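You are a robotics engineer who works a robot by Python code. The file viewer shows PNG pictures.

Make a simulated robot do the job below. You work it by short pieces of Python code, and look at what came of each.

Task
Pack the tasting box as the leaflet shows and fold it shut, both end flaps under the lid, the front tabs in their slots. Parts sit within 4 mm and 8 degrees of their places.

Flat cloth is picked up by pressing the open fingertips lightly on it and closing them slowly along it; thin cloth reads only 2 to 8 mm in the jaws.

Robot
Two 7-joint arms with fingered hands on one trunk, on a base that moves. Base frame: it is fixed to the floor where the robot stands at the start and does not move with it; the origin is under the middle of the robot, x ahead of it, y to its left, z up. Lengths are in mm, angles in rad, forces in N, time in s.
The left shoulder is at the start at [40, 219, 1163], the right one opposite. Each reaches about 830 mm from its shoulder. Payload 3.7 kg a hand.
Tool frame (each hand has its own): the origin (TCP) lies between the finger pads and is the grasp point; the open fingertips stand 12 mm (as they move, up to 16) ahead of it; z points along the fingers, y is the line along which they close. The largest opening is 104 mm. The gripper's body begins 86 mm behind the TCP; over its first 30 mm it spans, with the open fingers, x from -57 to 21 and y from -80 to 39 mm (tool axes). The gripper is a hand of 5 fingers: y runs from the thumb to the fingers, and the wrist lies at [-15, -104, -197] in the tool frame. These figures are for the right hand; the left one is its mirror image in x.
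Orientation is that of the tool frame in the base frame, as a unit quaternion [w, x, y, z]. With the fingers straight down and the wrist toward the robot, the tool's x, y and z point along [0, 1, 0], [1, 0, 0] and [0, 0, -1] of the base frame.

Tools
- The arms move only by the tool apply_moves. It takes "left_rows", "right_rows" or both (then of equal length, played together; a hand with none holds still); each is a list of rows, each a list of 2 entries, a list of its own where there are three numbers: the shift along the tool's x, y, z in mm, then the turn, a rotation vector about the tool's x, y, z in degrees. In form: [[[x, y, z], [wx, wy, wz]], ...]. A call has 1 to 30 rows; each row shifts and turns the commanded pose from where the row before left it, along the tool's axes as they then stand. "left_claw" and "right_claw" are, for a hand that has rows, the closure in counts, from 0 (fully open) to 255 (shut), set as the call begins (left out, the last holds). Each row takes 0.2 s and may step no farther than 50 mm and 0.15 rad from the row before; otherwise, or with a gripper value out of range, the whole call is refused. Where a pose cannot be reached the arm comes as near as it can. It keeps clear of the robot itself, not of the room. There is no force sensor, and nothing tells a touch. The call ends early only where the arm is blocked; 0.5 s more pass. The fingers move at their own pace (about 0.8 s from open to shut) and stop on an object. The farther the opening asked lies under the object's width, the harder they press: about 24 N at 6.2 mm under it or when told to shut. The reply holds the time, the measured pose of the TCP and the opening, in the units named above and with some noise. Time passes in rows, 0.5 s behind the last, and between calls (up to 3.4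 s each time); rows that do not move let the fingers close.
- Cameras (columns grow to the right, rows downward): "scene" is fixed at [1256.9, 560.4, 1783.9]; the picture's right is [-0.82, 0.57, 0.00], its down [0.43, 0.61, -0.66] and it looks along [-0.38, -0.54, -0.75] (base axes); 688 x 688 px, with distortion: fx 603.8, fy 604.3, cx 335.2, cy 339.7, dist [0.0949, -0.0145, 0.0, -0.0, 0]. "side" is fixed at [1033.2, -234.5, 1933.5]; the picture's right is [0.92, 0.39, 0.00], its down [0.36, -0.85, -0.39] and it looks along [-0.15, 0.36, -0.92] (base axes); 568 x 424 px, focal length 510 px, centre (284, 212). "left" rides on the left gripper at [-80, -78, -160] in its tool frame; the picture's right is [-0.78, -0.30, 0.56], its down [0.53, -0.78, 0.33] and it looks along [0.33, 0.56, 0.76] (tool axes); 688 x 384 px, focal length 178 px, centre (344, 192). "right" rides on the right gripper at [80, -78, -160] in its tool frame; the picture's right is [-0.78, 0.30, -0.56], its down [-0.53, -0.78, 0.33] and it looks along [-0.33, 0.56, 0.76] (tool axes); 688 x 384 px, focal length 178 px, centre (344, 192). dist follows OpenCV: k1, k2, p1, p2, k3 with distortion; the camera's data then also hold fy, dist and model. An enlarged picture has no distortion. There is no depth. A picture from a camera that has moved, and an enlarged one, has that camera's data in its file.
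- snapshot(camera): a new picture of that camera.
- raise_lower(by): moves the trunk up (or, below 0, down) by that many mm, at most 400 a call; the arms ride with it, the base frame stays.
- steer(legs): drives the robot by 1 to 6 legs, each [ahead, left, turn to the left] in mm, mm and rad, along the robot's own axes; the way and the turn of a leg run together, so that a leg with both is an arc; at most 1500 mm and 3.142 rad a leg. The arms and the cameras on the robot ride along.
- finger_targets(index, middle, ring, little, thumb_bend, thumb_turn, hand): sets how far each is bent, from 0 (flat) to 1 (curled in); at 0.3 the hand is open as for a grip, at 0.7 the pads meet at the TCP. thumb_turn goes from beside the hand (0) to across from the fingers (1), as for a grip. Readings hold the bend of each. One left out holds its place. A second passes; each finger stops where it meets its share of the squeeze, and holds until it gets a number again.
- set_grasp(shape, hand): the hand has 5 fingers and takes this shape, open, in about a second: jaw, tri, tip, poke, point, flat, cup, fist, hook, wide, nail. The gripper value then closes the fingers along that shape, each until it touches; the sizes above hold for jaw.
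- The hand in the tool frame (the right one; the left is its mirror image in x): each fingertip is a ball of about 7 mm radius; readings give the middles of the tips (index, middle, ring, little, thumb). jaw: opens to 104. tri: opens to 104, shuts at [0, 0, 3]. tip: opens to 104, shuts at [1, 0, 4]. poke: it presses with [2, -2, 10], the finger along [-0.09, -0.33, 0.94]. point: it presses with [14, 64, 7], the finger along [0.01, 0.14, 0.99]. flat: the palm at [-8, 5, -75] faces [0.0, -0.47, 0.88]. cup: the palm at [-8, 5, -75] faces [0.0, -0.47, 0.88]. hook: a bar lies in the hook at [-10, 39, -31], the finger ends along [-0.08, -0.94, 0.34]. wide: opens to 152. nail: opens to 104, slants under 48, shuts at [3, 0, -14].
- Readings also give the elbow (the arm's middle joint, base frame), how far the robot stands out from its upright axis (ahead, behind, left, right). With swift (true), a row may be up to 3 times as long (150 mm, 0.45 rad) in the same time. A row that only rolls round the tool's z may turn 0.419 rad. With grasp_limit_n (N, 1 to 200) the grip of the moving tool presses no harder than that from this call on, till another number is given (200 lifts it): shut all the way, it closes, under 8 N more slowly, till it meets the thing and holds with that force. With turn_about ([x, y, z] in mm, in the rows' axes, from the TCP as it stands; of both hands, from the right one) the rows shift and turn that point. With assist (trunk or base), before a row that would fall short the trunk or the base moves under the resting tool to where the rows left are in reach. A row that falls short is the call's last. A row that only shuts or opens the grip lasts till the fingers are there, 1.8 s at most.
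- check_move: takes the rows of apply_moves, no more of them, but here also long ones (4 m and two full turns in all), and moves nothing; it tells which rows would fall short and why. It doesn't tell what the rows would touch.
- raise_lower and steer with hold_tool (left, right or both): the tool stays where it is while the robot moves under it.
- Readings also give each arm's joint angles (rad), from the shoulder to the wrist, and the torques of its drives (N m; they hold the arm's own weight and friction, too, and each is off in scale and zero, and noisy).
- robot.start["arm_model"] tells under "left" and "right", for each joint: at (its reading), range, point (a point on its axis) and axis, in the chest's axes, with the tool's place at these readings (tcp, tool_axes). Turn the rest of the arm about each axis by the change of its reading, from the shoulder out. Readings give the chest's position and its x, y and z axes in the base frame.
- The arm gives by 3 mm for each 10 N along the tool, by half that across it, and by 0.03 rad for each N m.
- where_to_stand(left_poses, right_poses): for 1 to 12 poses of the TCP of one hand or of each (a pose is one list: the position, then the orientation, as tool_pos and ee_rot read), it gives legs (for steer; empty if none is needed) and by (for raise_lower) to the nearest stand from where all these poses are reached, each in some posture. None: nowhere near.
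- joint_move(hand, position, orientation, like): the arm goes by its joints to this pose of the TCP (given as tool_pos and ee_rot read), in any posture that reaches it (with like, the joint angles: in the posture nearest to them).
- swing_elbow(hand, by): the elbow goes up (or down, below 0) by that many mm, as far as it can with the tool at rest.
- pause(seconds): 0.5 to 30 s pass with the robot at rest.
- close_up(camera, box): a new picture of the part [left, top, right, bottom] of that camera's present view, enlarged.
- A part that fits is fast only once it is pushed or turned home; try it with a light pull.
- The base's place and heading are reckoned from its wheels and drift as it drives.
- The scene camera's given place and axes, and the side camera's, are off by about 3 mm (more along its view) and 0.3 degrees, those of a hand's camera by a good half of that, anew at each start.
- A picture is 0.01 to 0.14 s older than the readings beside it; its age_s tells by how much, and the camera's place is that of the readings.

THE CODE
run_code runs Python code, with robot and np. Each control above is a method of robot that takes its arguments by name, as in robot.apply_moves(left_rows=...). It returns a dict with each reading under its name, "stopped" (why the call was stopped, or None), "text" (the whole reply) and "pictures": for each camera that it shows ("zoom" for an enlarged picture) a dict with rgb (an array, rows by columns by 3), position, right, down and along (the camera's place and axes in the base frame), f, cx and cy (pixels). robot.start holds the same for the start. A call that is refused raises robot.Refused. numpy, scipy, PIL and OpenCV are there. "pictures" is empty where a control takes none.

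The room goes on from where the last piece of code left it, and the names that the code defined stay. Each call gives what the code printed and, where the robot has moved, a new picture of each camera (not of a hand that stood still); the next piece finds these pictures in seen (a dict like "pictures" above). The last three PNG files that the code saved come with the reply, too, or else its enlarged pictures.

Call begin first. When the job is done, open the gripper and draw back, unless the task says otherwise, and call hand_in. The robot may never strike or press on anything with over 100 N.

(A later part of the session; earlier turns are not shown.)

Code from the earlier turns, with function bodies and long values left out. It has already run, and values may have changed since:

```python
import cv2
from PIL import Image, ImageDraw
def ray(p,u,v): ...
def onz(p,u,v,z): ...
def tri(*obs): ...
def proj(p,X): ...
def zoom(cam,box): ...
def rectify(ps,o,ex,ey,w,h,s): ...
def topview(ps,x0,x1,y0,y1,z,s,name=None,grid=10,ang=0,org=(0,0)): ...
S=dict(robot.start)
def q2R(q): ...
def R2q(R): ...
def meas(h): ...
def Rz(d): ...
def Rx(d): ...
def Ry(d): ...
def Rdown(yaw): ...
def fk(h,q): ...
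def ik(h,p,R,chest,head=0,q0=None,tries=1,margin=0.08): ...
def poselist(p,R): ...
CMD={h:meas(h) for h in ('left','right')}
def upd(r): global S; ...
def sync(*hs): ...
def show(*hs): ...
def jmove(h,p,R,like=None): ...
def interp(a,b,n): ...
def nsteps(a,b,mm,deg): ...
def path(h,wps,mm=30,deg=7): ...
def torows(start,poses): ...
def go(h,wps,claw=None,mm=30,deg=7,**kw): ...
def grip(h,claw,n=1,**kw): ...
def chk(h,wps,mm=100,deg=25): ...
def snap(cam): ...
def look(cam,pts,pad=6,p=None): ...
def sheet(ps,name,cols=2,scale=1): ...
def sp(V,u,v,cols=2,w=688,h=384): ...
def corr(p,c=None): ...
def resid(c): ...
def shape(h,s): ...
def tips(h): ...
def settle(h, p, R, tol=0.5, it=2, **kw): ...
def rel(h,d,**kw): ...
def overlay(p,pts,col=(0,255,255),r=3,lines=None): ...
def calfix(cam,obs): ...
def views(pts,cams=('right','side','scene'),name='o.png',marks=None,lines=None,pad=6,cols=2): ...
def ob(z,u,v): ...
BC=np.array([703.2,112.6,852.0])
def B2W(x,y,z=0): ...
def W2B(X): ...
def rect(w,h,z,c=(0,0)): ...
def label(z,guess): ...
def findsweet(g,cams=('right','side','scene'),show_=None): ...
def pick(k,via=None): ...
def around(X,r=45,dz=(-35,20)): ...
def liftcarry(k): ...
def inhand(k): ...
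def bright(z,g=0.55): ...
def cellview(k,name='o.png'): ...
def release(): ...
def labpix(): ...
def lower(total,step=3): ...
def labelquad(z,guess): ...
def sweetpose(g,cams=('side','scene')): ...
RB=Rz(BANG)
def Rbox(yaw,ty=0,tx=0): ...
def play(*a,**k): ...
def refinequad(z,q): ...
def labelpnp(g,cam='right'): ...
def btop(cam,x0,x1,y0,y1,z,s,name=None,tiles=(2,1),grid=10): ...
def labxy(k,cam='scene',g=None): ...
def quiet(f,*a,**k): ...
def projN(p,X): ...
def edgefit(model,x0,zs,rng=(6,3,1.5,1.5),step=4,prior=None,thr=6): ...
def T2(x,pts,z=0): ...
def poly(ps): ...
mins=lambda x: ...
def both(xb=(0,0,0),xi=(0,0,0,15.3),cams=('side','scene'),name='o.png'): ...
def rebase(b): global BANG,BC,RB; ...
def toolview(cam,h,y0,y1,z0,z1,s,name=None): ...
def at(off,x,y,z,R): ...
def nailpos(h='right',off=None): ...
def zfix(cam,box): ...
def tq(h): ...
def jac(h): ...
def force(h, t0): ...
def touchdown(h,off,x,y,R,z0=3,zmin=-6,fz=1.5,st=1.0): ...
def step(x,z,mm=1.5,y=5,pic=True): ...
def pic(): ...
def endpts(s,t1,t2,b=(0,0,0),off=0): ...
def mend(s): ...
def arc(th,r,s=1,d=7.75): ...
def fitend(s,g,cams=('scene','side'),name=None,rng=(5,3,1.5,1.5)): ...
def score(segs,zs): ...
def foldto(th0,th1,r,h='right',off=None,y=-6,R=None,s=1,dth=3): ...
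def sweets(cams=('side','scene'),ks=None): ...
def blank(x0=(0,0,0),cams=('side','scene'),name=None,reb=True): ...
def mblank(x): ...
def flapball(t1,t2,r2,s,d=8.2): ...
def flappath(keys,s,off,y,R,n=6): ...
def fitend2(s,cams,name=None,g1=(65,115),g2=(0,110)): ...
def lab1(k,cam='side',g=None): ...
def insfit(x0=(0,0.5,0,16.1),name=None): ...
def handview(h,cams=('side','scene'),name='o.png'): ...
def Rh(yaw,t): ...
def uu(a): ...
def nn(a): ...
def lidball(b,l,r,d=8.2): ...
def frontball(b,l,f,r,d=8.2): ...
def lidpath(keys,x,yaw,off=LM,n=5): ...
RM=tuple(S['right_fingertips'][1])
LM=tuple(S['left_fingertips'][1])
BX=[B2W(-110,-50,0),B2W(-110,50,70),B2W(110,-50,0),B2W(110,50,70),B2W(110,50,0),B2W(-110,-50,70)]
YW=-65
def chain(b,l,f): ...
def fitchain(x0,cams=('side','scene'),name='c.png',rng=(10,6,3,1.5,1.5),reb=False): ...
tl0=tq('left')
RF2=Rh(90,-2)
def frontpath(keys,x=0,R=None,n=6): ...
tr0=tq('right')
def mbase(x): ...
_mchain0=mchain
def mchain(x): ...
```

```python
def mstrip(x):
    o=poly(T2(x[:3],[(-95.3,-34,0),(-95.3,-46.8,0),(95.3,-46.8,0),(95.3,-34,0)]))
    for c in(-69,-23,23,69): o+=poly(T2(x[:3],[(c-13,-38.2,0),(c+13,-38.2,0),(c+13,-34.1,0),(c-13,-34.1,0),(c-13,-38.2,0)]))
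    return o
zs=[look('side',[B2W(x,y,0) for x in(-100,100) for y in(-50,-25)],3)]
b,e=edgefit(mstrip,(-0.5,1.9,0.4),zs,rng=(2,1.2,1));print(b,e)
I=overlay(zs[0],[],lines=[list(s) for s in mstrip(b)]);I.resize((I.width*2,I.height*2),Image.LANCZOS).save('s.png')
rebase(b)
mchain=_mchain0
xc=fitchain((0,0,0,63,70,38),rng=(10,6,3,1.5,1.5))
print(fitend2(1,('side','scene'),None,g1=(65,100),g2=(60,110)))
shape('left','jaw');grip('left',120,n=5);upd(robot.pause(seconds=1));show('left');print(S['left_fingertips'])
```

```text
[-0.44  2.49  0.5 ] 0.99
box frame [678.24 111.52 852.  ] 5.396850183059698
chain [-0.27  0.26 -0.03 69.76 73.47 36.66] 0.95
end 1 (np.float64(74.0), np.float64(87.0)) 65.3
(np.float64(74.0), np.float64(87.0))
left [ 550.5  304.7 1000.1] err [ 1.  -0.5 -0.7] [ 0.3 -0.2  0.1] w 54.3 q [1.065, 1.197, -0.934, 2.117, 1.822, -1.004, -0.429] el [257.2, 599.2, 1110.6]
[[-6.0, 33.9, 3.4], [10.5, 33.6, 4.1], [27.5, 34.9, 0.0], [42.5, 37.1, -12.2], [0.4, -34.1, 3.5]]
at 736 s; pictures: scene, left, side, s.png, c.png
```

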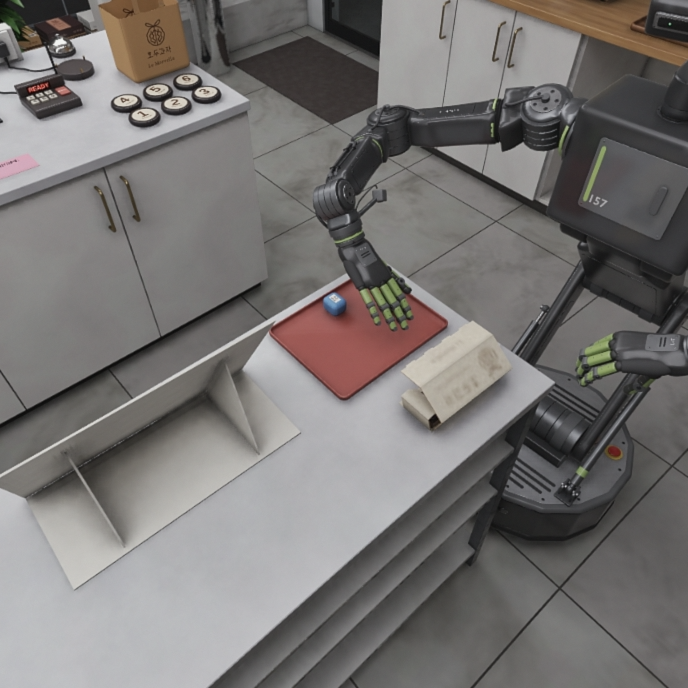

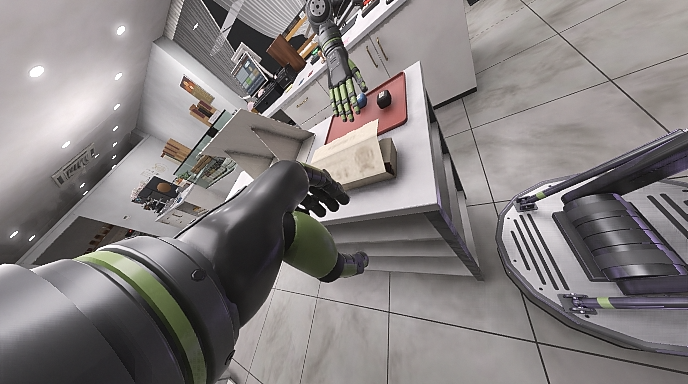

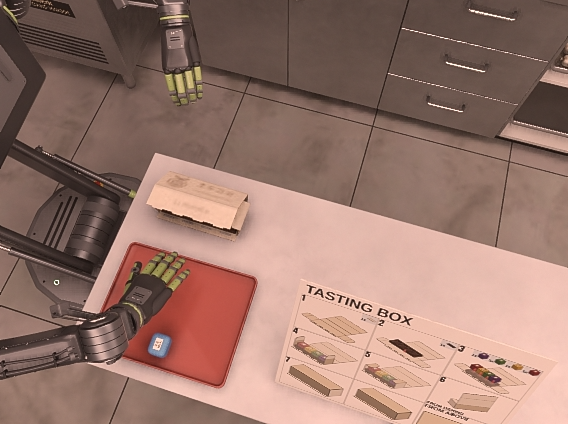

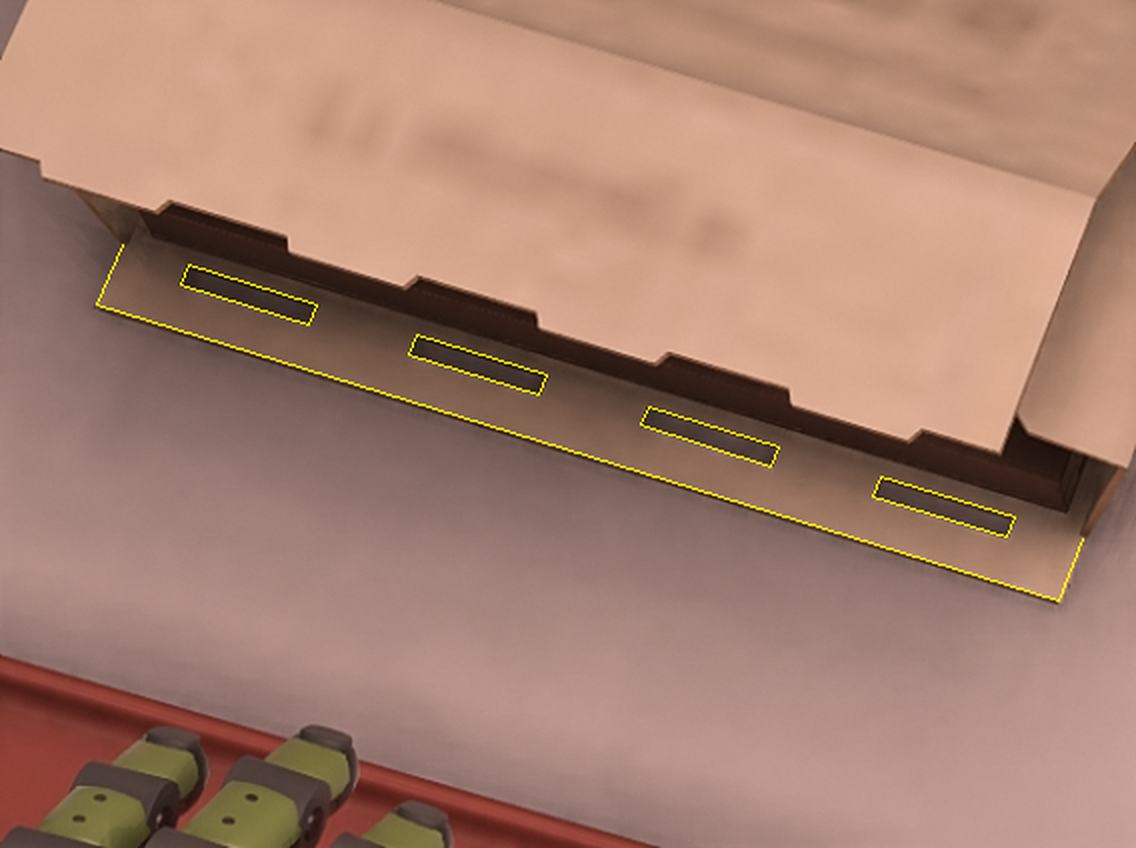

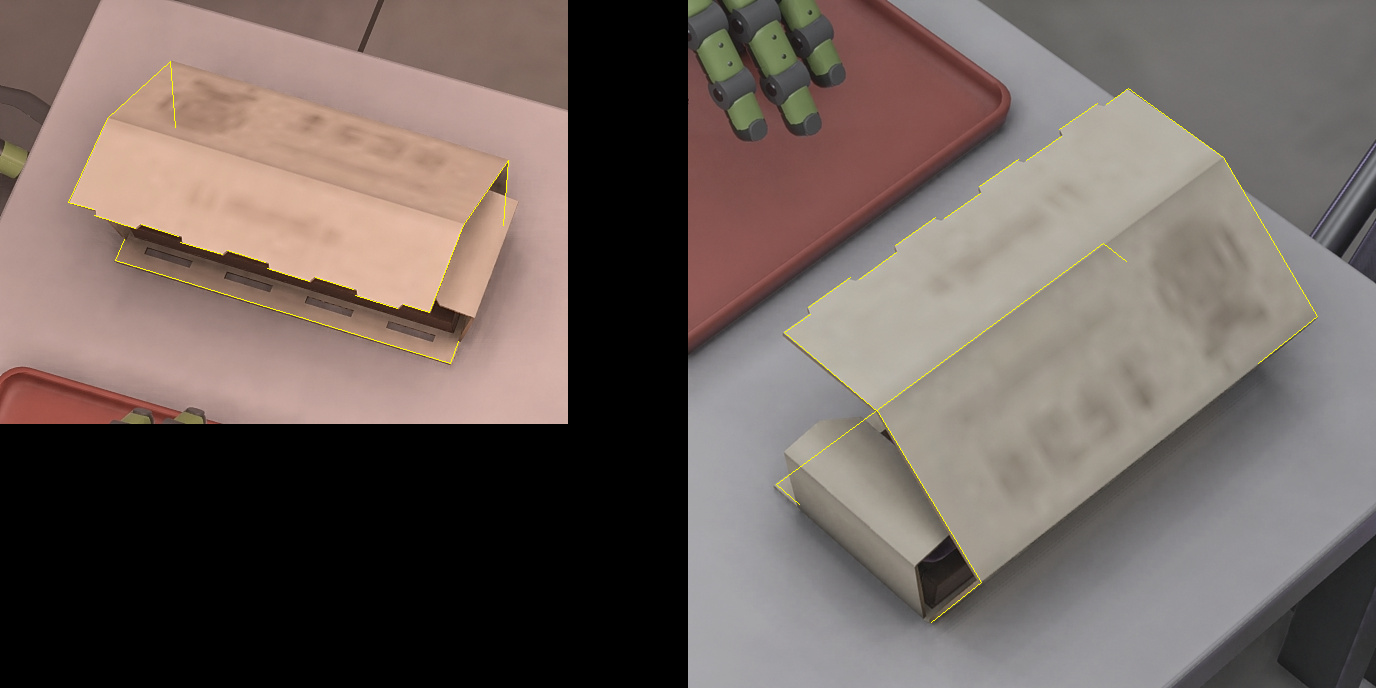

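```python
LJ=(2.2,33.8,3.8);RJ=Rh(-90,26)
def jpath(keys,n=5,x=0):
    ps=[]
    for k0,k1 in zip(keys[:-1],keys[1:]):
        for t in np.linspace(0,1,n+1)[1:]:
            k=np.array(k0)*(1-t)+np.array(k1)*t;y,z=lidball(*k);ps.append(at(LJ,x,y,z,RJ))
    return ps
go('left',[at(LJ,-10,60,150,RJ)+(25,),at(LJ,0,20,100,RJ)+(12,)])
tl0=tq('left')
go('left',[at(LJ,0,*lidball(70,72,56.5),RJ)+(4,)]+jpath([(70,72,56.5),(80,80,54.5),(89.5,87,52.5)],n=6))
print(nailpos('left',LJ),force('left',tl0),np.array([W2B(t) for t in tips('left')]))
def mchain(x): return _mchain0(x)+mbase(x)
xc=fitchain((0,0,0,89,87,37),rng=(5,3,1.5,1.5))
V=views(BX,cams=('left','right'))
```

```text
[  1.4  -16.07  58.28] [0.29 1.69 1.  ] [[ -6.79 -15.97  58.69]
 [  9.9  -18.14  57.71]
 [ 26.71 -15.46  62.17]
 [ 41.72 -12.16  74.1 ]
 [ -1.19  47.09  27.88]]
chain [-0.06 -0.7  -0.07 85.2  92.34 38.46] 0.8
at 743 s; pictures: scene, left, side, c.png, o.png
```

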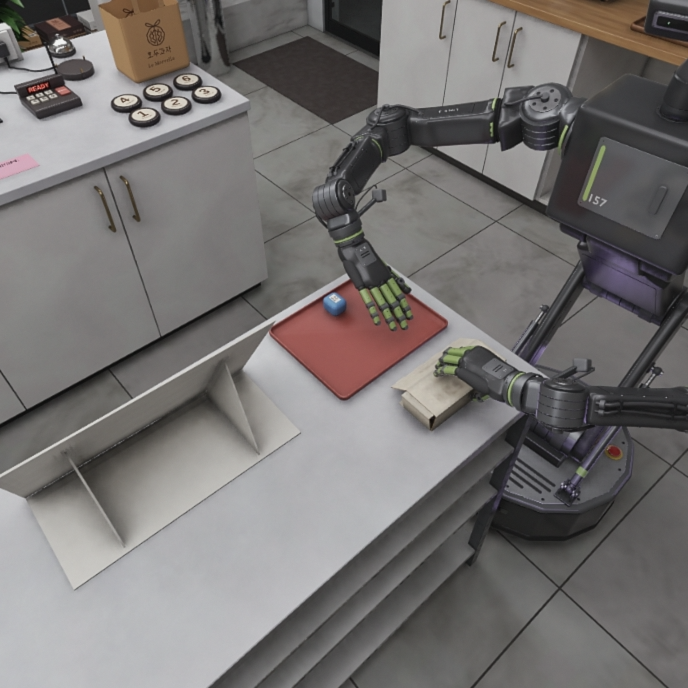

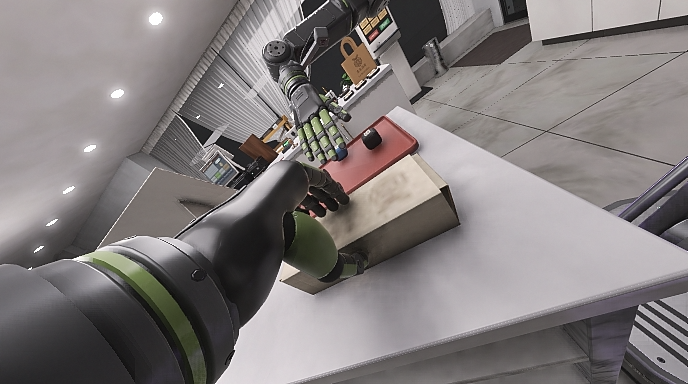

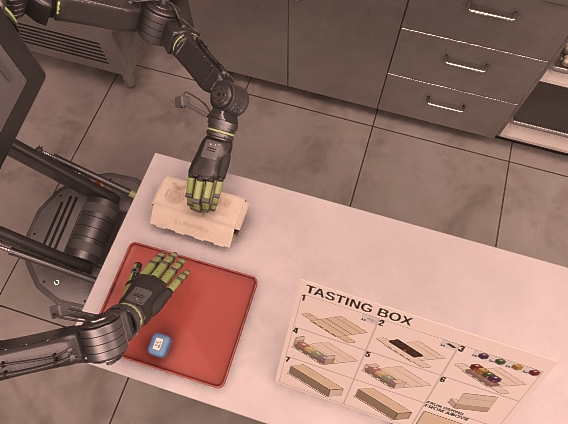

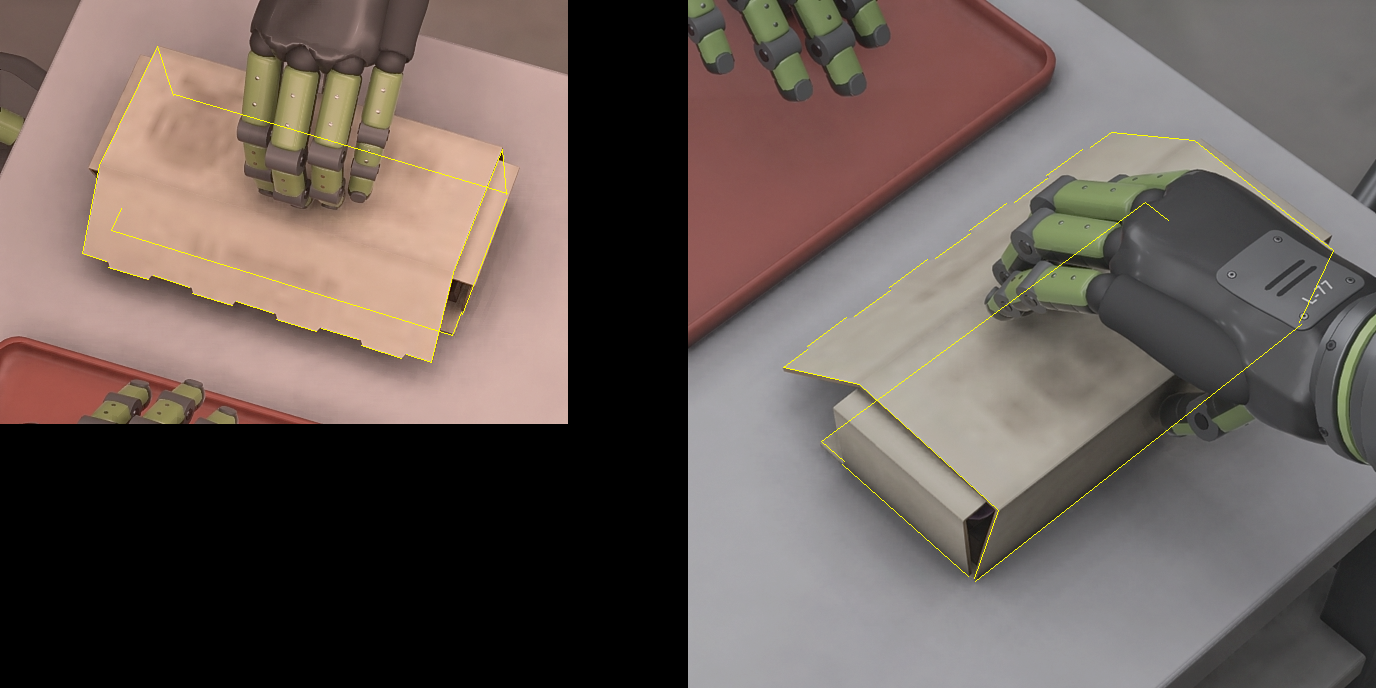

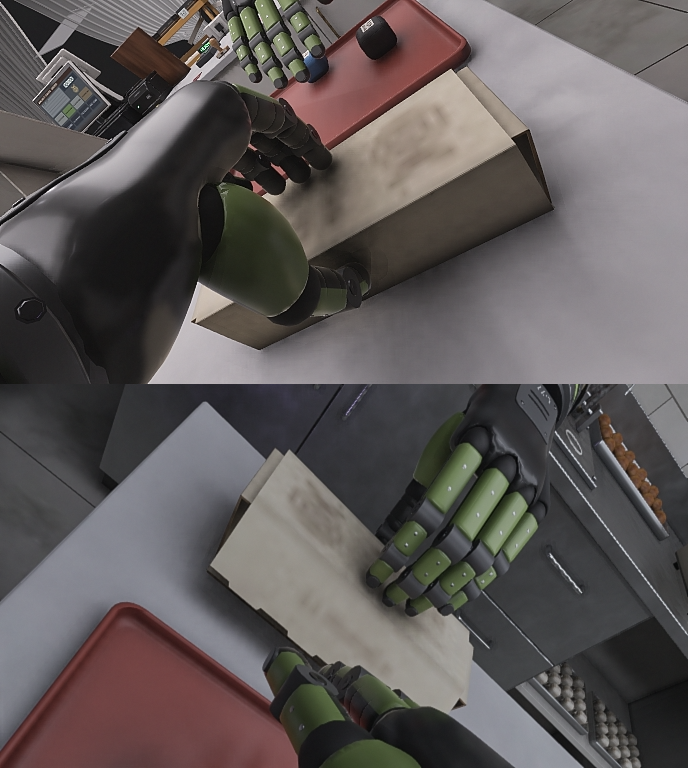

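```python
RF2=Rh(90,-2)
go('right',[at(RM,0,-90,60,RF2)+(15,),at(RM,0,*frontball(86,91.5,28,41),RF2)+(8,)])
tr0=tq('right')
go('right',frontpath([(86,91.5,28,41),(87,90.5,55,39),(88.5,89,77,37)],n=7))
print(nailpos('right',RM),force('right',tr0),force('left',tl0))
xc=fitchain((0,0,0,87,91,72),rng=(5,3,1.5,1.5))
def tabview(name='t.png'):
    a=look('side',[B2W(x,y,z) for x in(20,105) for y in(-58,-30) for z in(0,25)],1)
    b=look('side',[B2W(x,y,z) for x in(-105,-20) for y in(-58,-30) for z in(0,25)],1)
    c=look('right',[B2W(x,y,z) for x in(-105,-30) for y in(-58,-30) for z in(0,50)],1)
    d=look('scene',[B2W(x,y,z) for x in(85,112) for y in(-58,42) for z in(0,55)],1)
    O=Image.new('RGB',(1376,1072));O.paste(Image.fromarray(bright(b,.75)['rgb']),(0,0));O.paste(Image.fromarray(bright(a,.75)['rgb']),(0,430));O.paste(Image.fromarray(bright(c,.7)['rgb']),(688,0));O.paste(Image.fromarray(bright(d,.75)['rgb']),(688,384));O.save(name)
    return a,b,c,d
_=tabview()
```

```text
[  3.14 -53.2   19.88] [-0.08 -1.86  0.28] [0.07 2.52 0.53]
chain [-0.3  -1.89 -0.01 80.91 97.49 66.65] 0.61
at 749 s; pictures: scene, right, side, c.png, t.png
```

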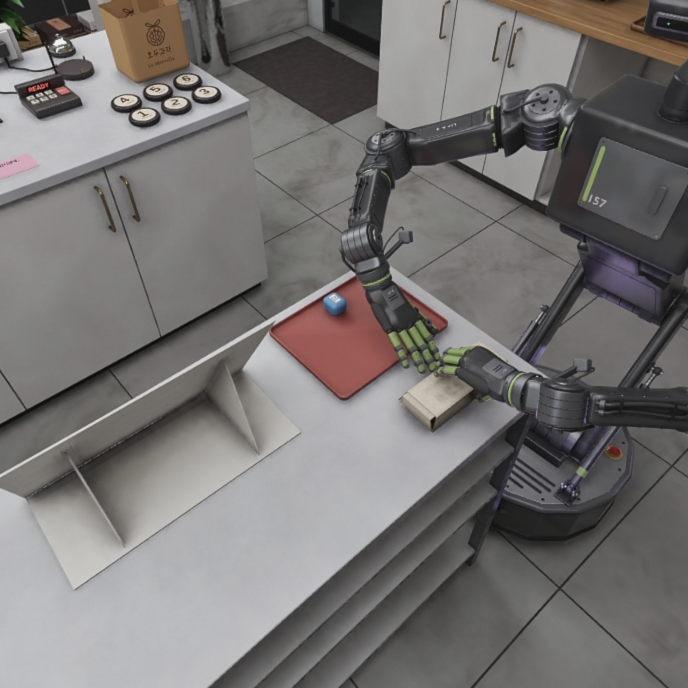

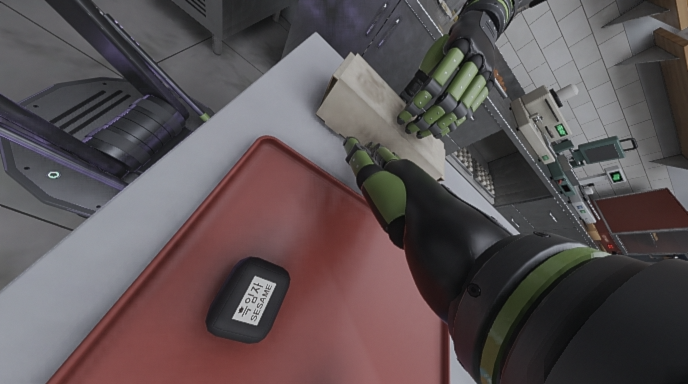

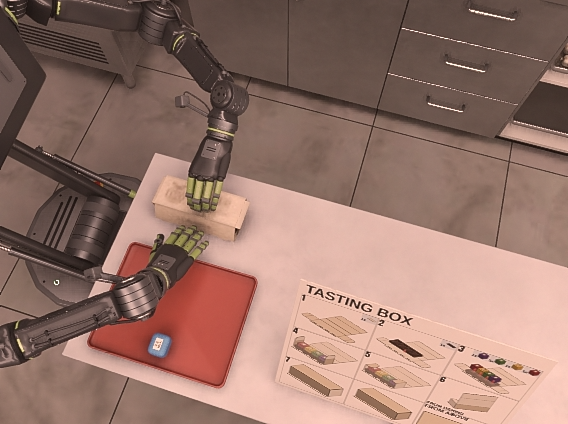

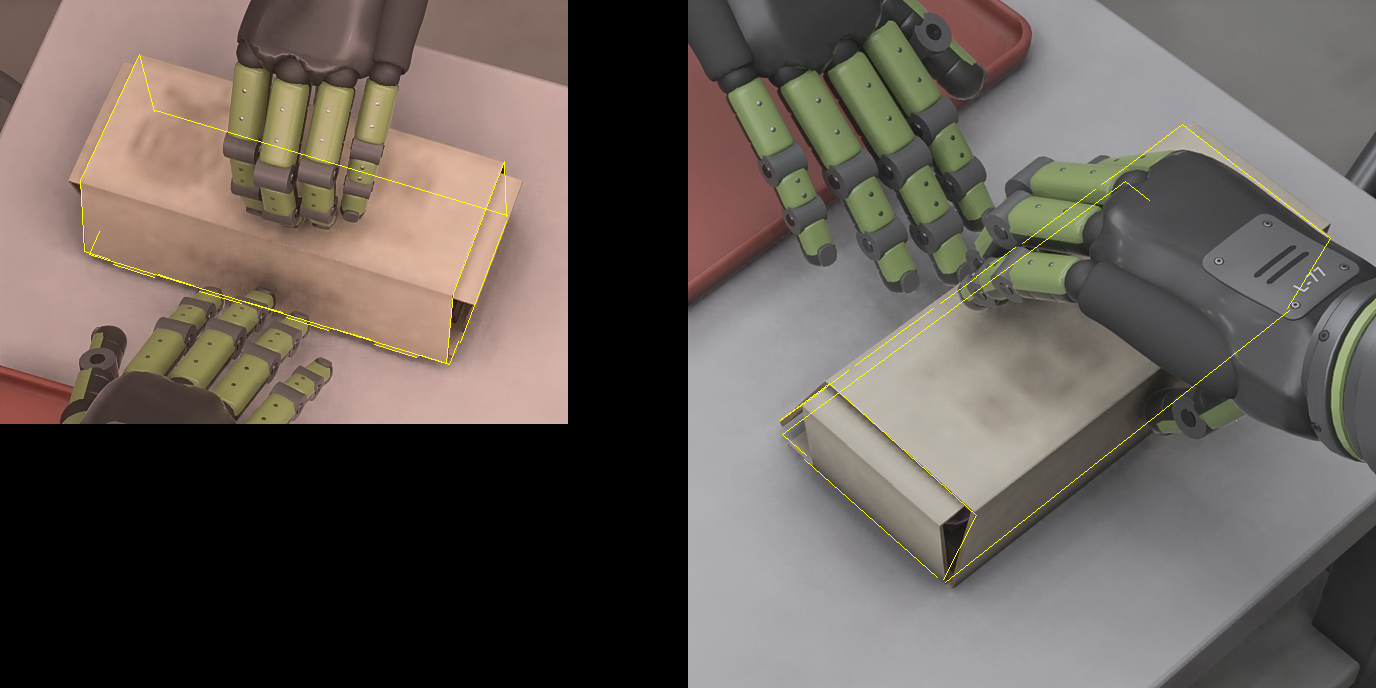

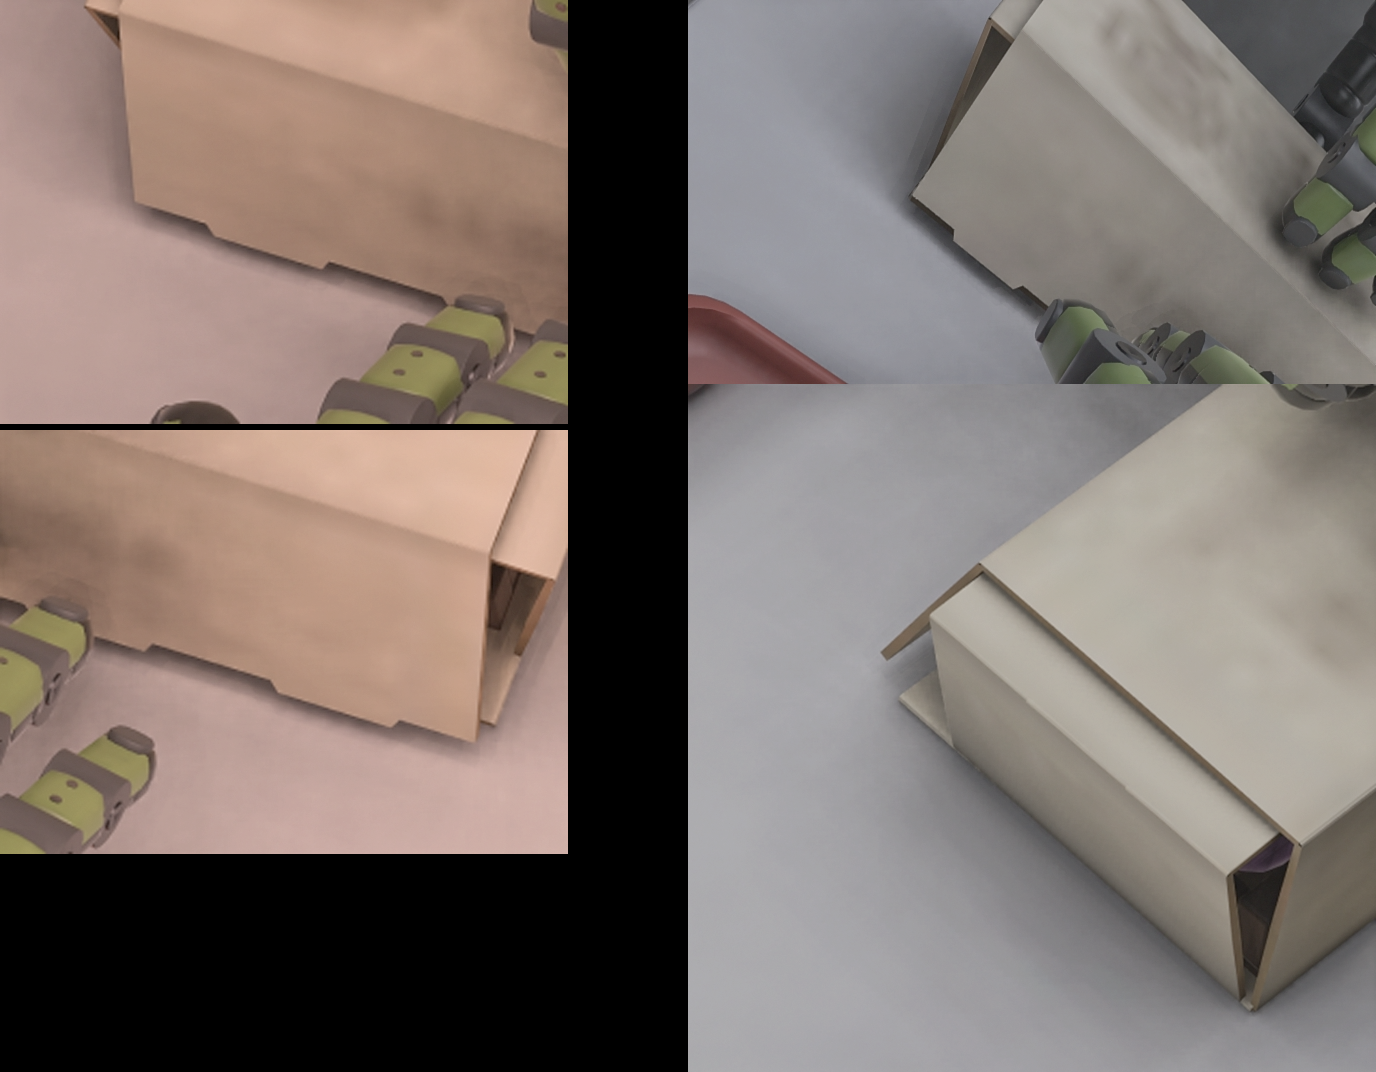

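```python
def profile(name='p.png',x=95.3,yr=(-65,50),zr=(-8,60),sc=11,cam='scene'):
    z=look(cam,[B2W(x,y,zz) for y in yr for zz in zr],0);pc=corr(z)
    ys=np.arange(yr[0],yr[1],1/sc);zs_=np.arange(zr[1],zr[0],-1/sc);Y,Z=np.meshgrid(ys,zs_)
    P=BC+np.stack([np.full(Y.size,x),Y.ravel(),Z.ravel()],1)@RB.T;u=projN(pc,P)-.5
    im=cv2.remap(bright(z,.75)['rgb'],u[:,0].reshape(Y.shape).astype(np.float32),u[:,1].reshape(Y.shape).astype(np.float32),cv2.INTER_CUBIC)
    I=Image.fromarray(im);D=ImageDraw.Draw(I)
    for y in range(int(np.ceil(yr[0]/10)*10),yr[1],10):
        for zz in range(0,zr[1],10):
            a,b=(y-yr[0])*sc,(zr[1]-zz)*sc;D.line([a-3,b,a+3,b],fill=(0,255,255));D.line([a,b-3,a,b+3],fill=(0,255,255))
        D.text(((y-yr[0])*sc-8,I.height-12),str(y),fill=(0,255,255))
    for zz in range(0,zr[1],10): D.text((2,(zr[1]-zz)*sc-5),str(zz),fill=(0,255,255))
    I.save(name)
profile()
```

```text
at 749 s; pictures: p.png
```

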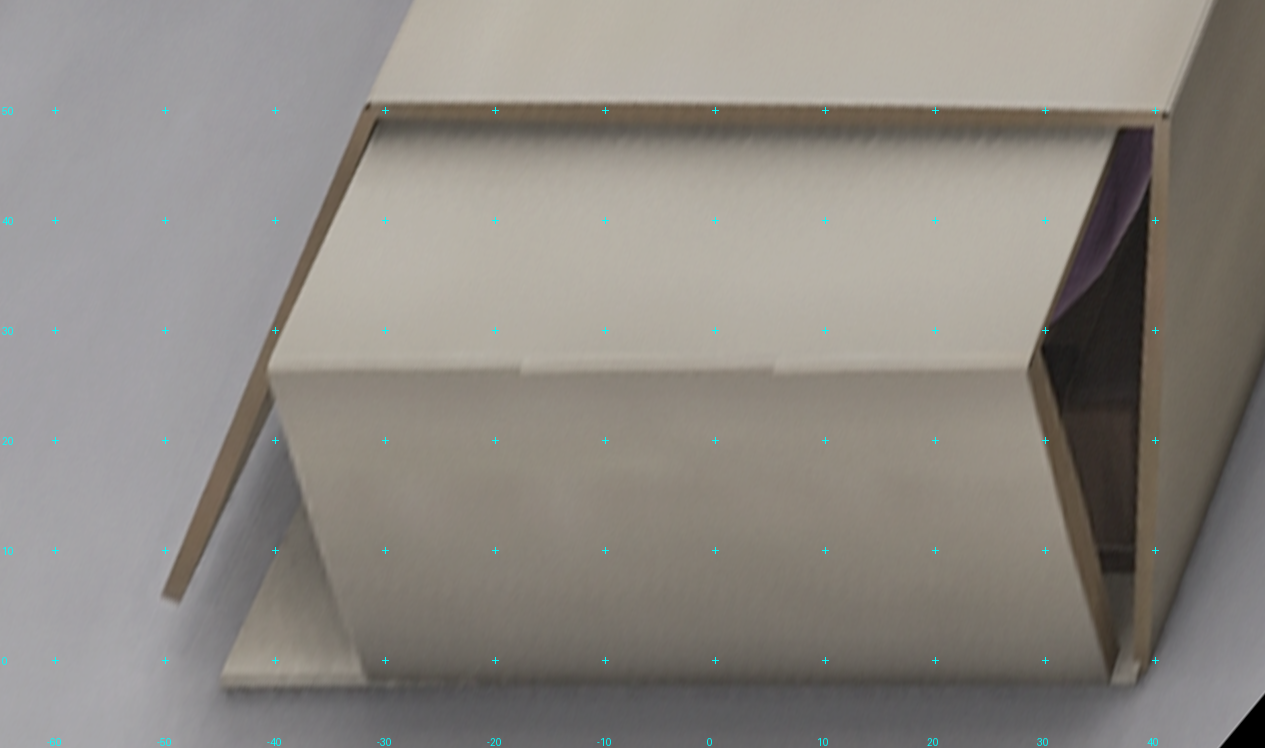

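```python
def cmdpt(h,off): return W2B(CMD[h][0]+CMD[h][1]@np.array(off,float))
pl=cmdpt('left',LJ);pr=cmdpt('right',RM);print(pl,pr)
def both_to(l,r,n=5):
    a=cmdpt('left',LJ);b=cmdpt('right',RM)
    L_=[at(LJ,*(a+(np.array(l)-a)*t),CMD['left'][1]) for t in np.linspace(0,1,n+1)[1:]]
    R_=[at(RM,*(b+(np.array(r)-b)*t),CMD['right'][1]) for t in np.linspace(0,1,n+1)[1:]]
    quiet(play,left=L_,right=R_)
    print('L',cmdpt('left',LJ),nailpos('left',LJ),force('left',tl0));print('R',cmdpt('right',RM),nailpos('right',RM),force('right',tr0))
both_to(pl+[0,-0.7,1.2],pr+[0,6.5,-0.6],n=6)
profile();_=tabview()
```

```text
[  0.   -15.26  60.59] [  0.   -52.51  18.87]
L [  0.   -15.96  61.79] [  1.82 -16.54  58.66] [-0.24  4.52  0.06]
R [ -0.   -46.01  18.27] [  3.59 -46.28  18.36] [ 0.16 -2.6  -0.68]
at 750 s; pictures: scene, right, side, p.png, t.png
```

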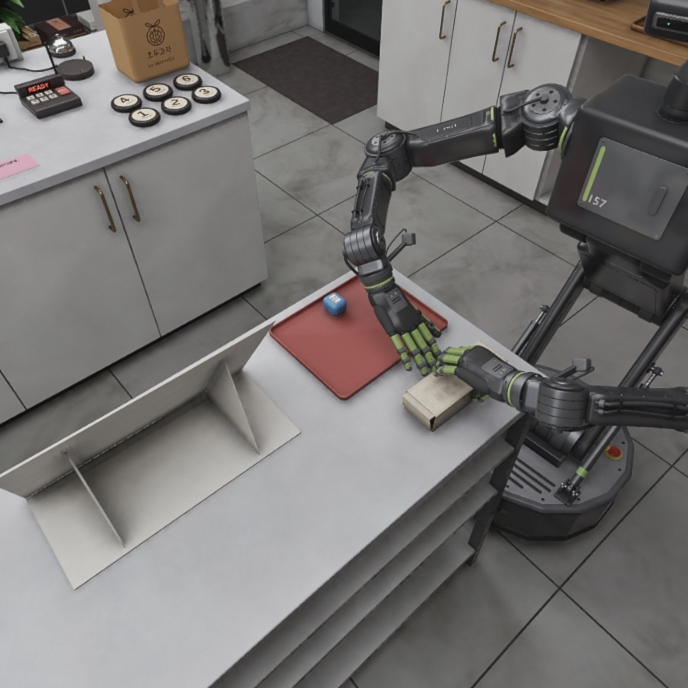

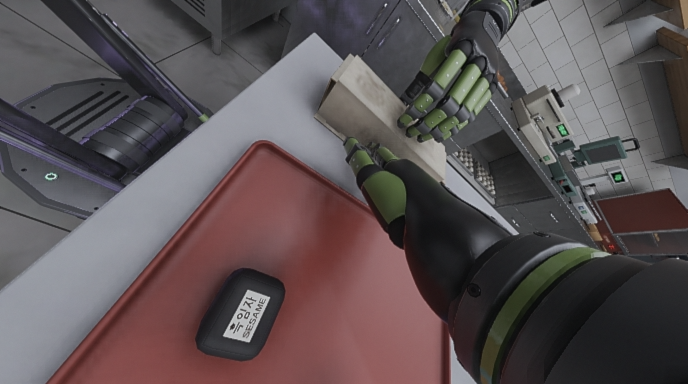

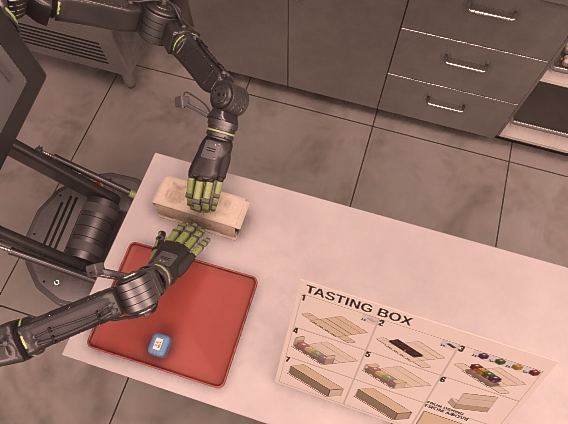

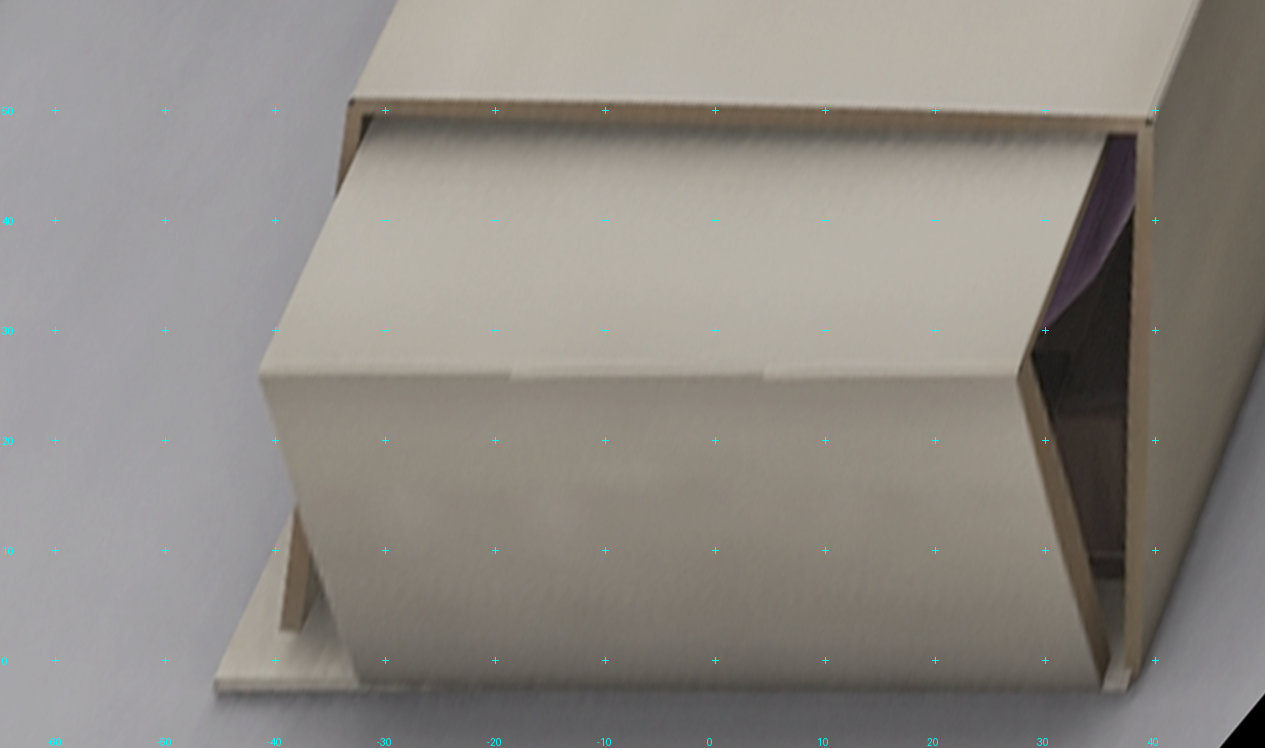

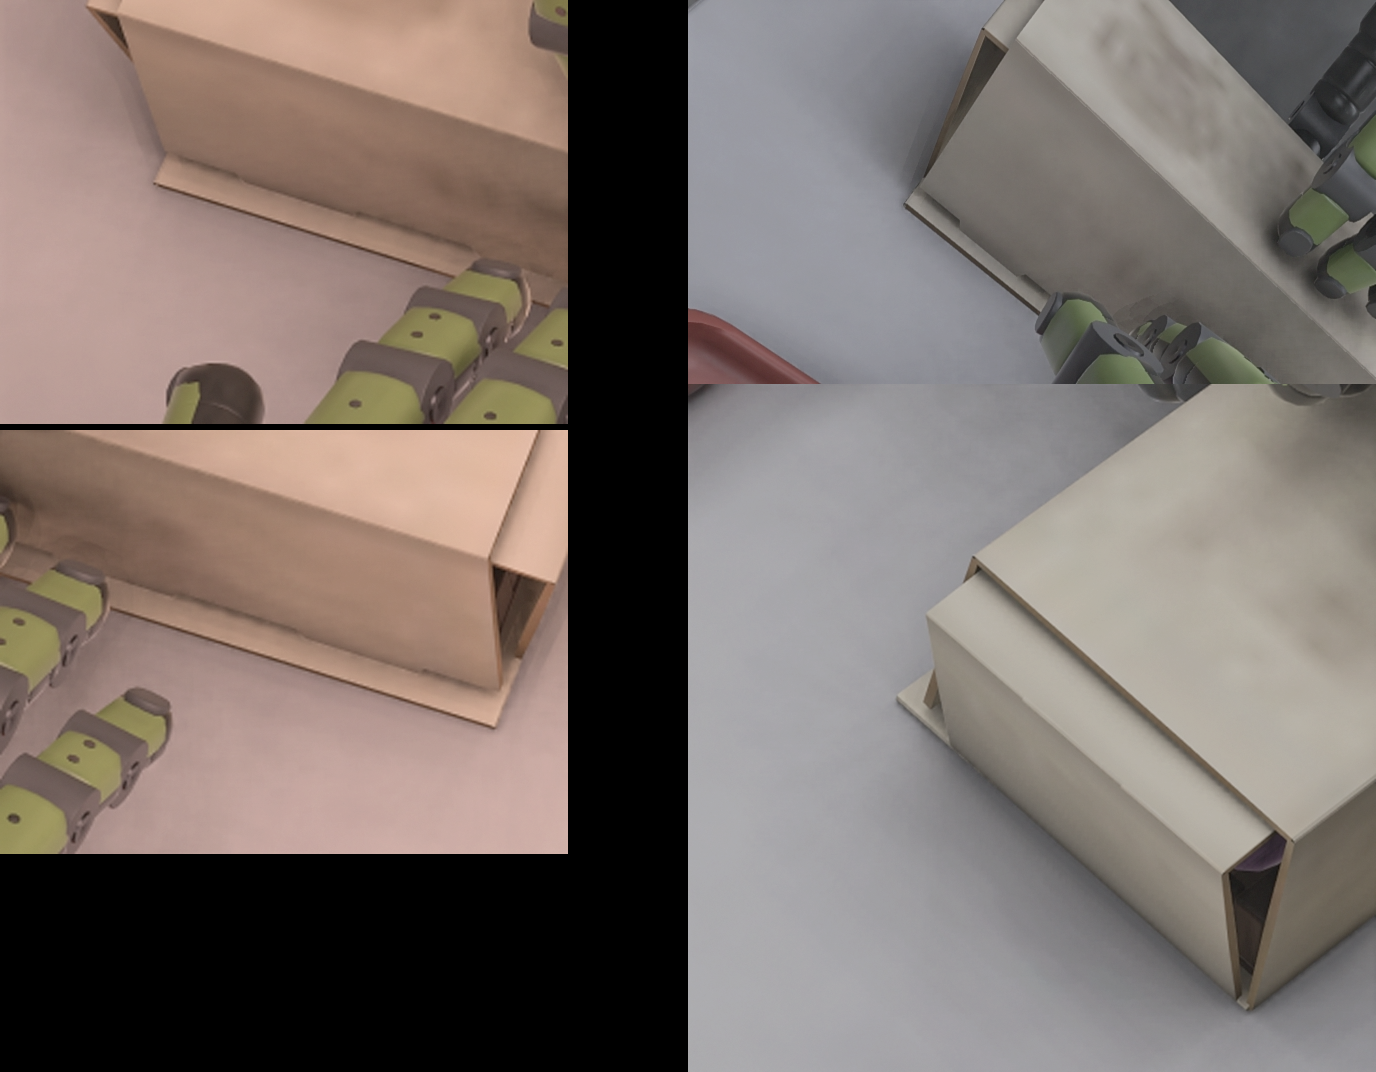

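```python
pl=cmdpt('left',LJ);pr=cmdpt('right',RM)
both_to(pl+[0,0,-0.5],pr+[0,3,-0.7],n=4)
profile();_=tabview()
```

```text
L [  0.   -15.96  61.29] [ -0.34 -15.03  59.06] [-0.19  4.2   0.07]
R [  0.   -43.01  17.57] [  2.44 -42.45  19.06] [ 0.15 -3.03  0.45]
at 751 s; pictures: scene, side, p.png, t.png
```

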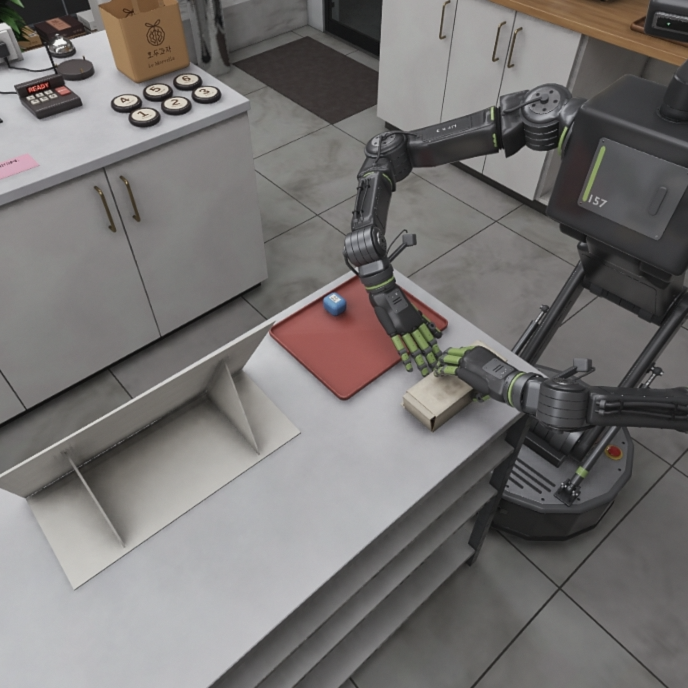

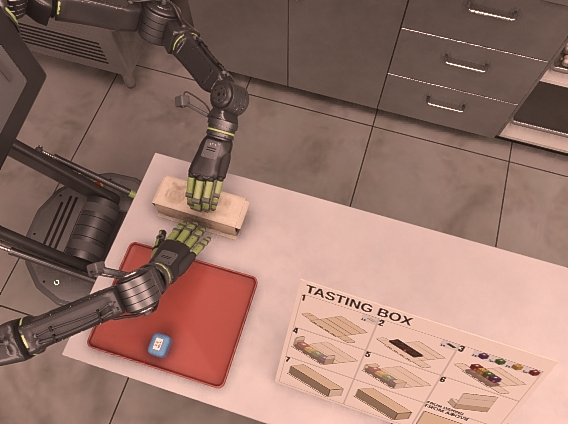

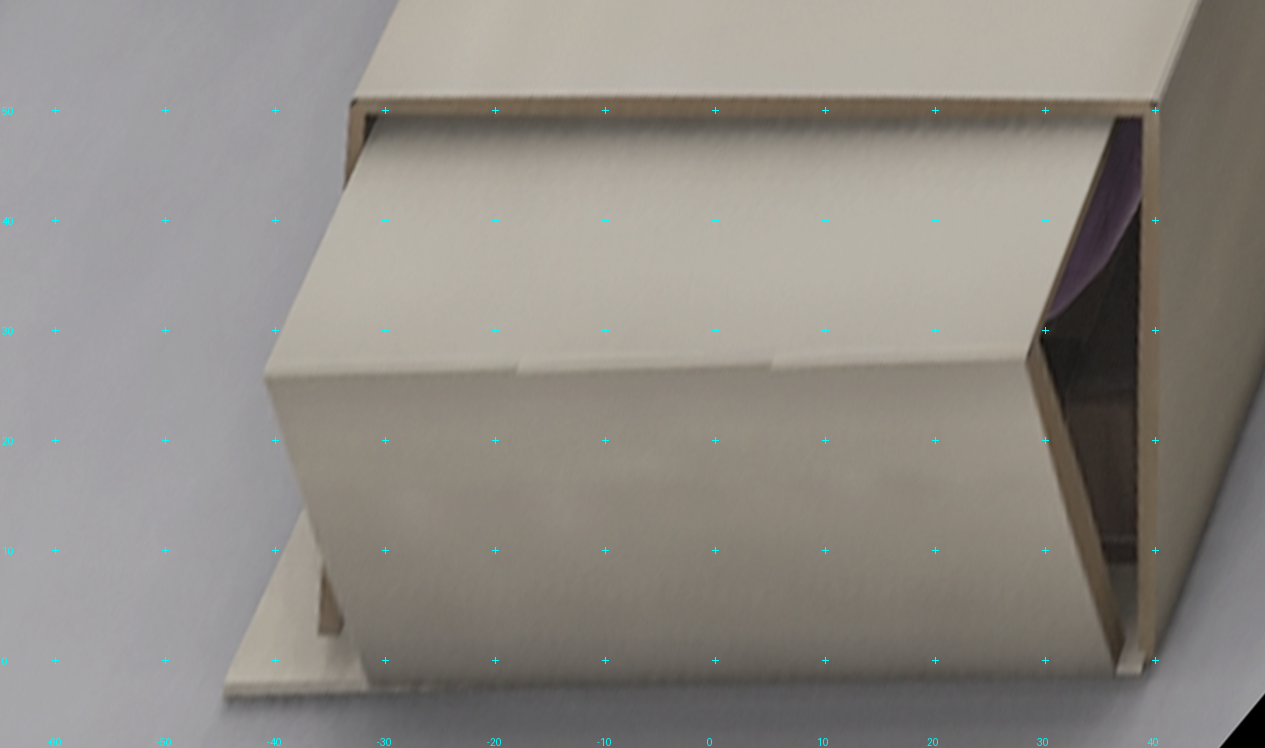

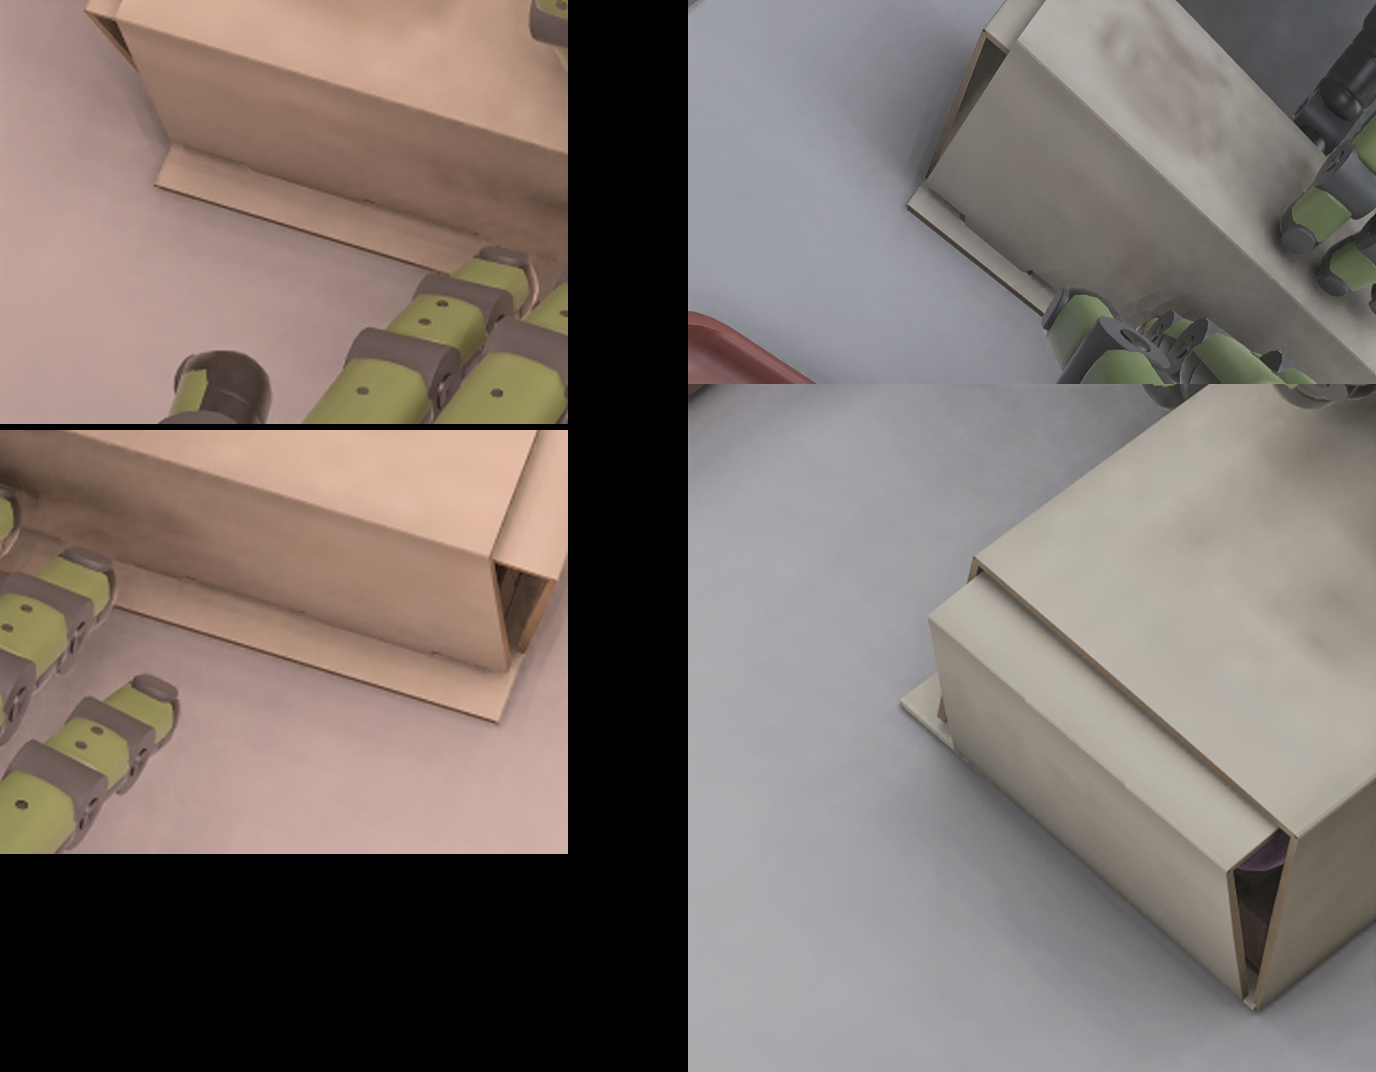

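```python
pl=cmdpt('left',LJ);pr=cmdpt('right',RM)
both_to(pl+[0,0,-1.5],pr+[0,0.9,-0.8],n=2)
both_to(pl+[0,0,-5],pr+[0,0.9,-3.5],n=4)
profile();_=tabview()
```

```text
L [  0.   -15.96  59.79] [  0.71 -15.54  59.36] [-0.39  5.34  1.41]
R [  0.   -42.11  16.77] [  3.42 -42.57  17.58] [ 0.09 -2.11  0.98]
L [  0.   -15.96  56.29] [  0.95 -15.01  57.1 ] [0.36 4.67 3.85]
R [  0.   -42.11  14.07] [  2.86 -42.39  14.86] [ 0.43 -1.09  0.6 ]
at 753 s; pictures: scene, right, side, p.png, t.png
```

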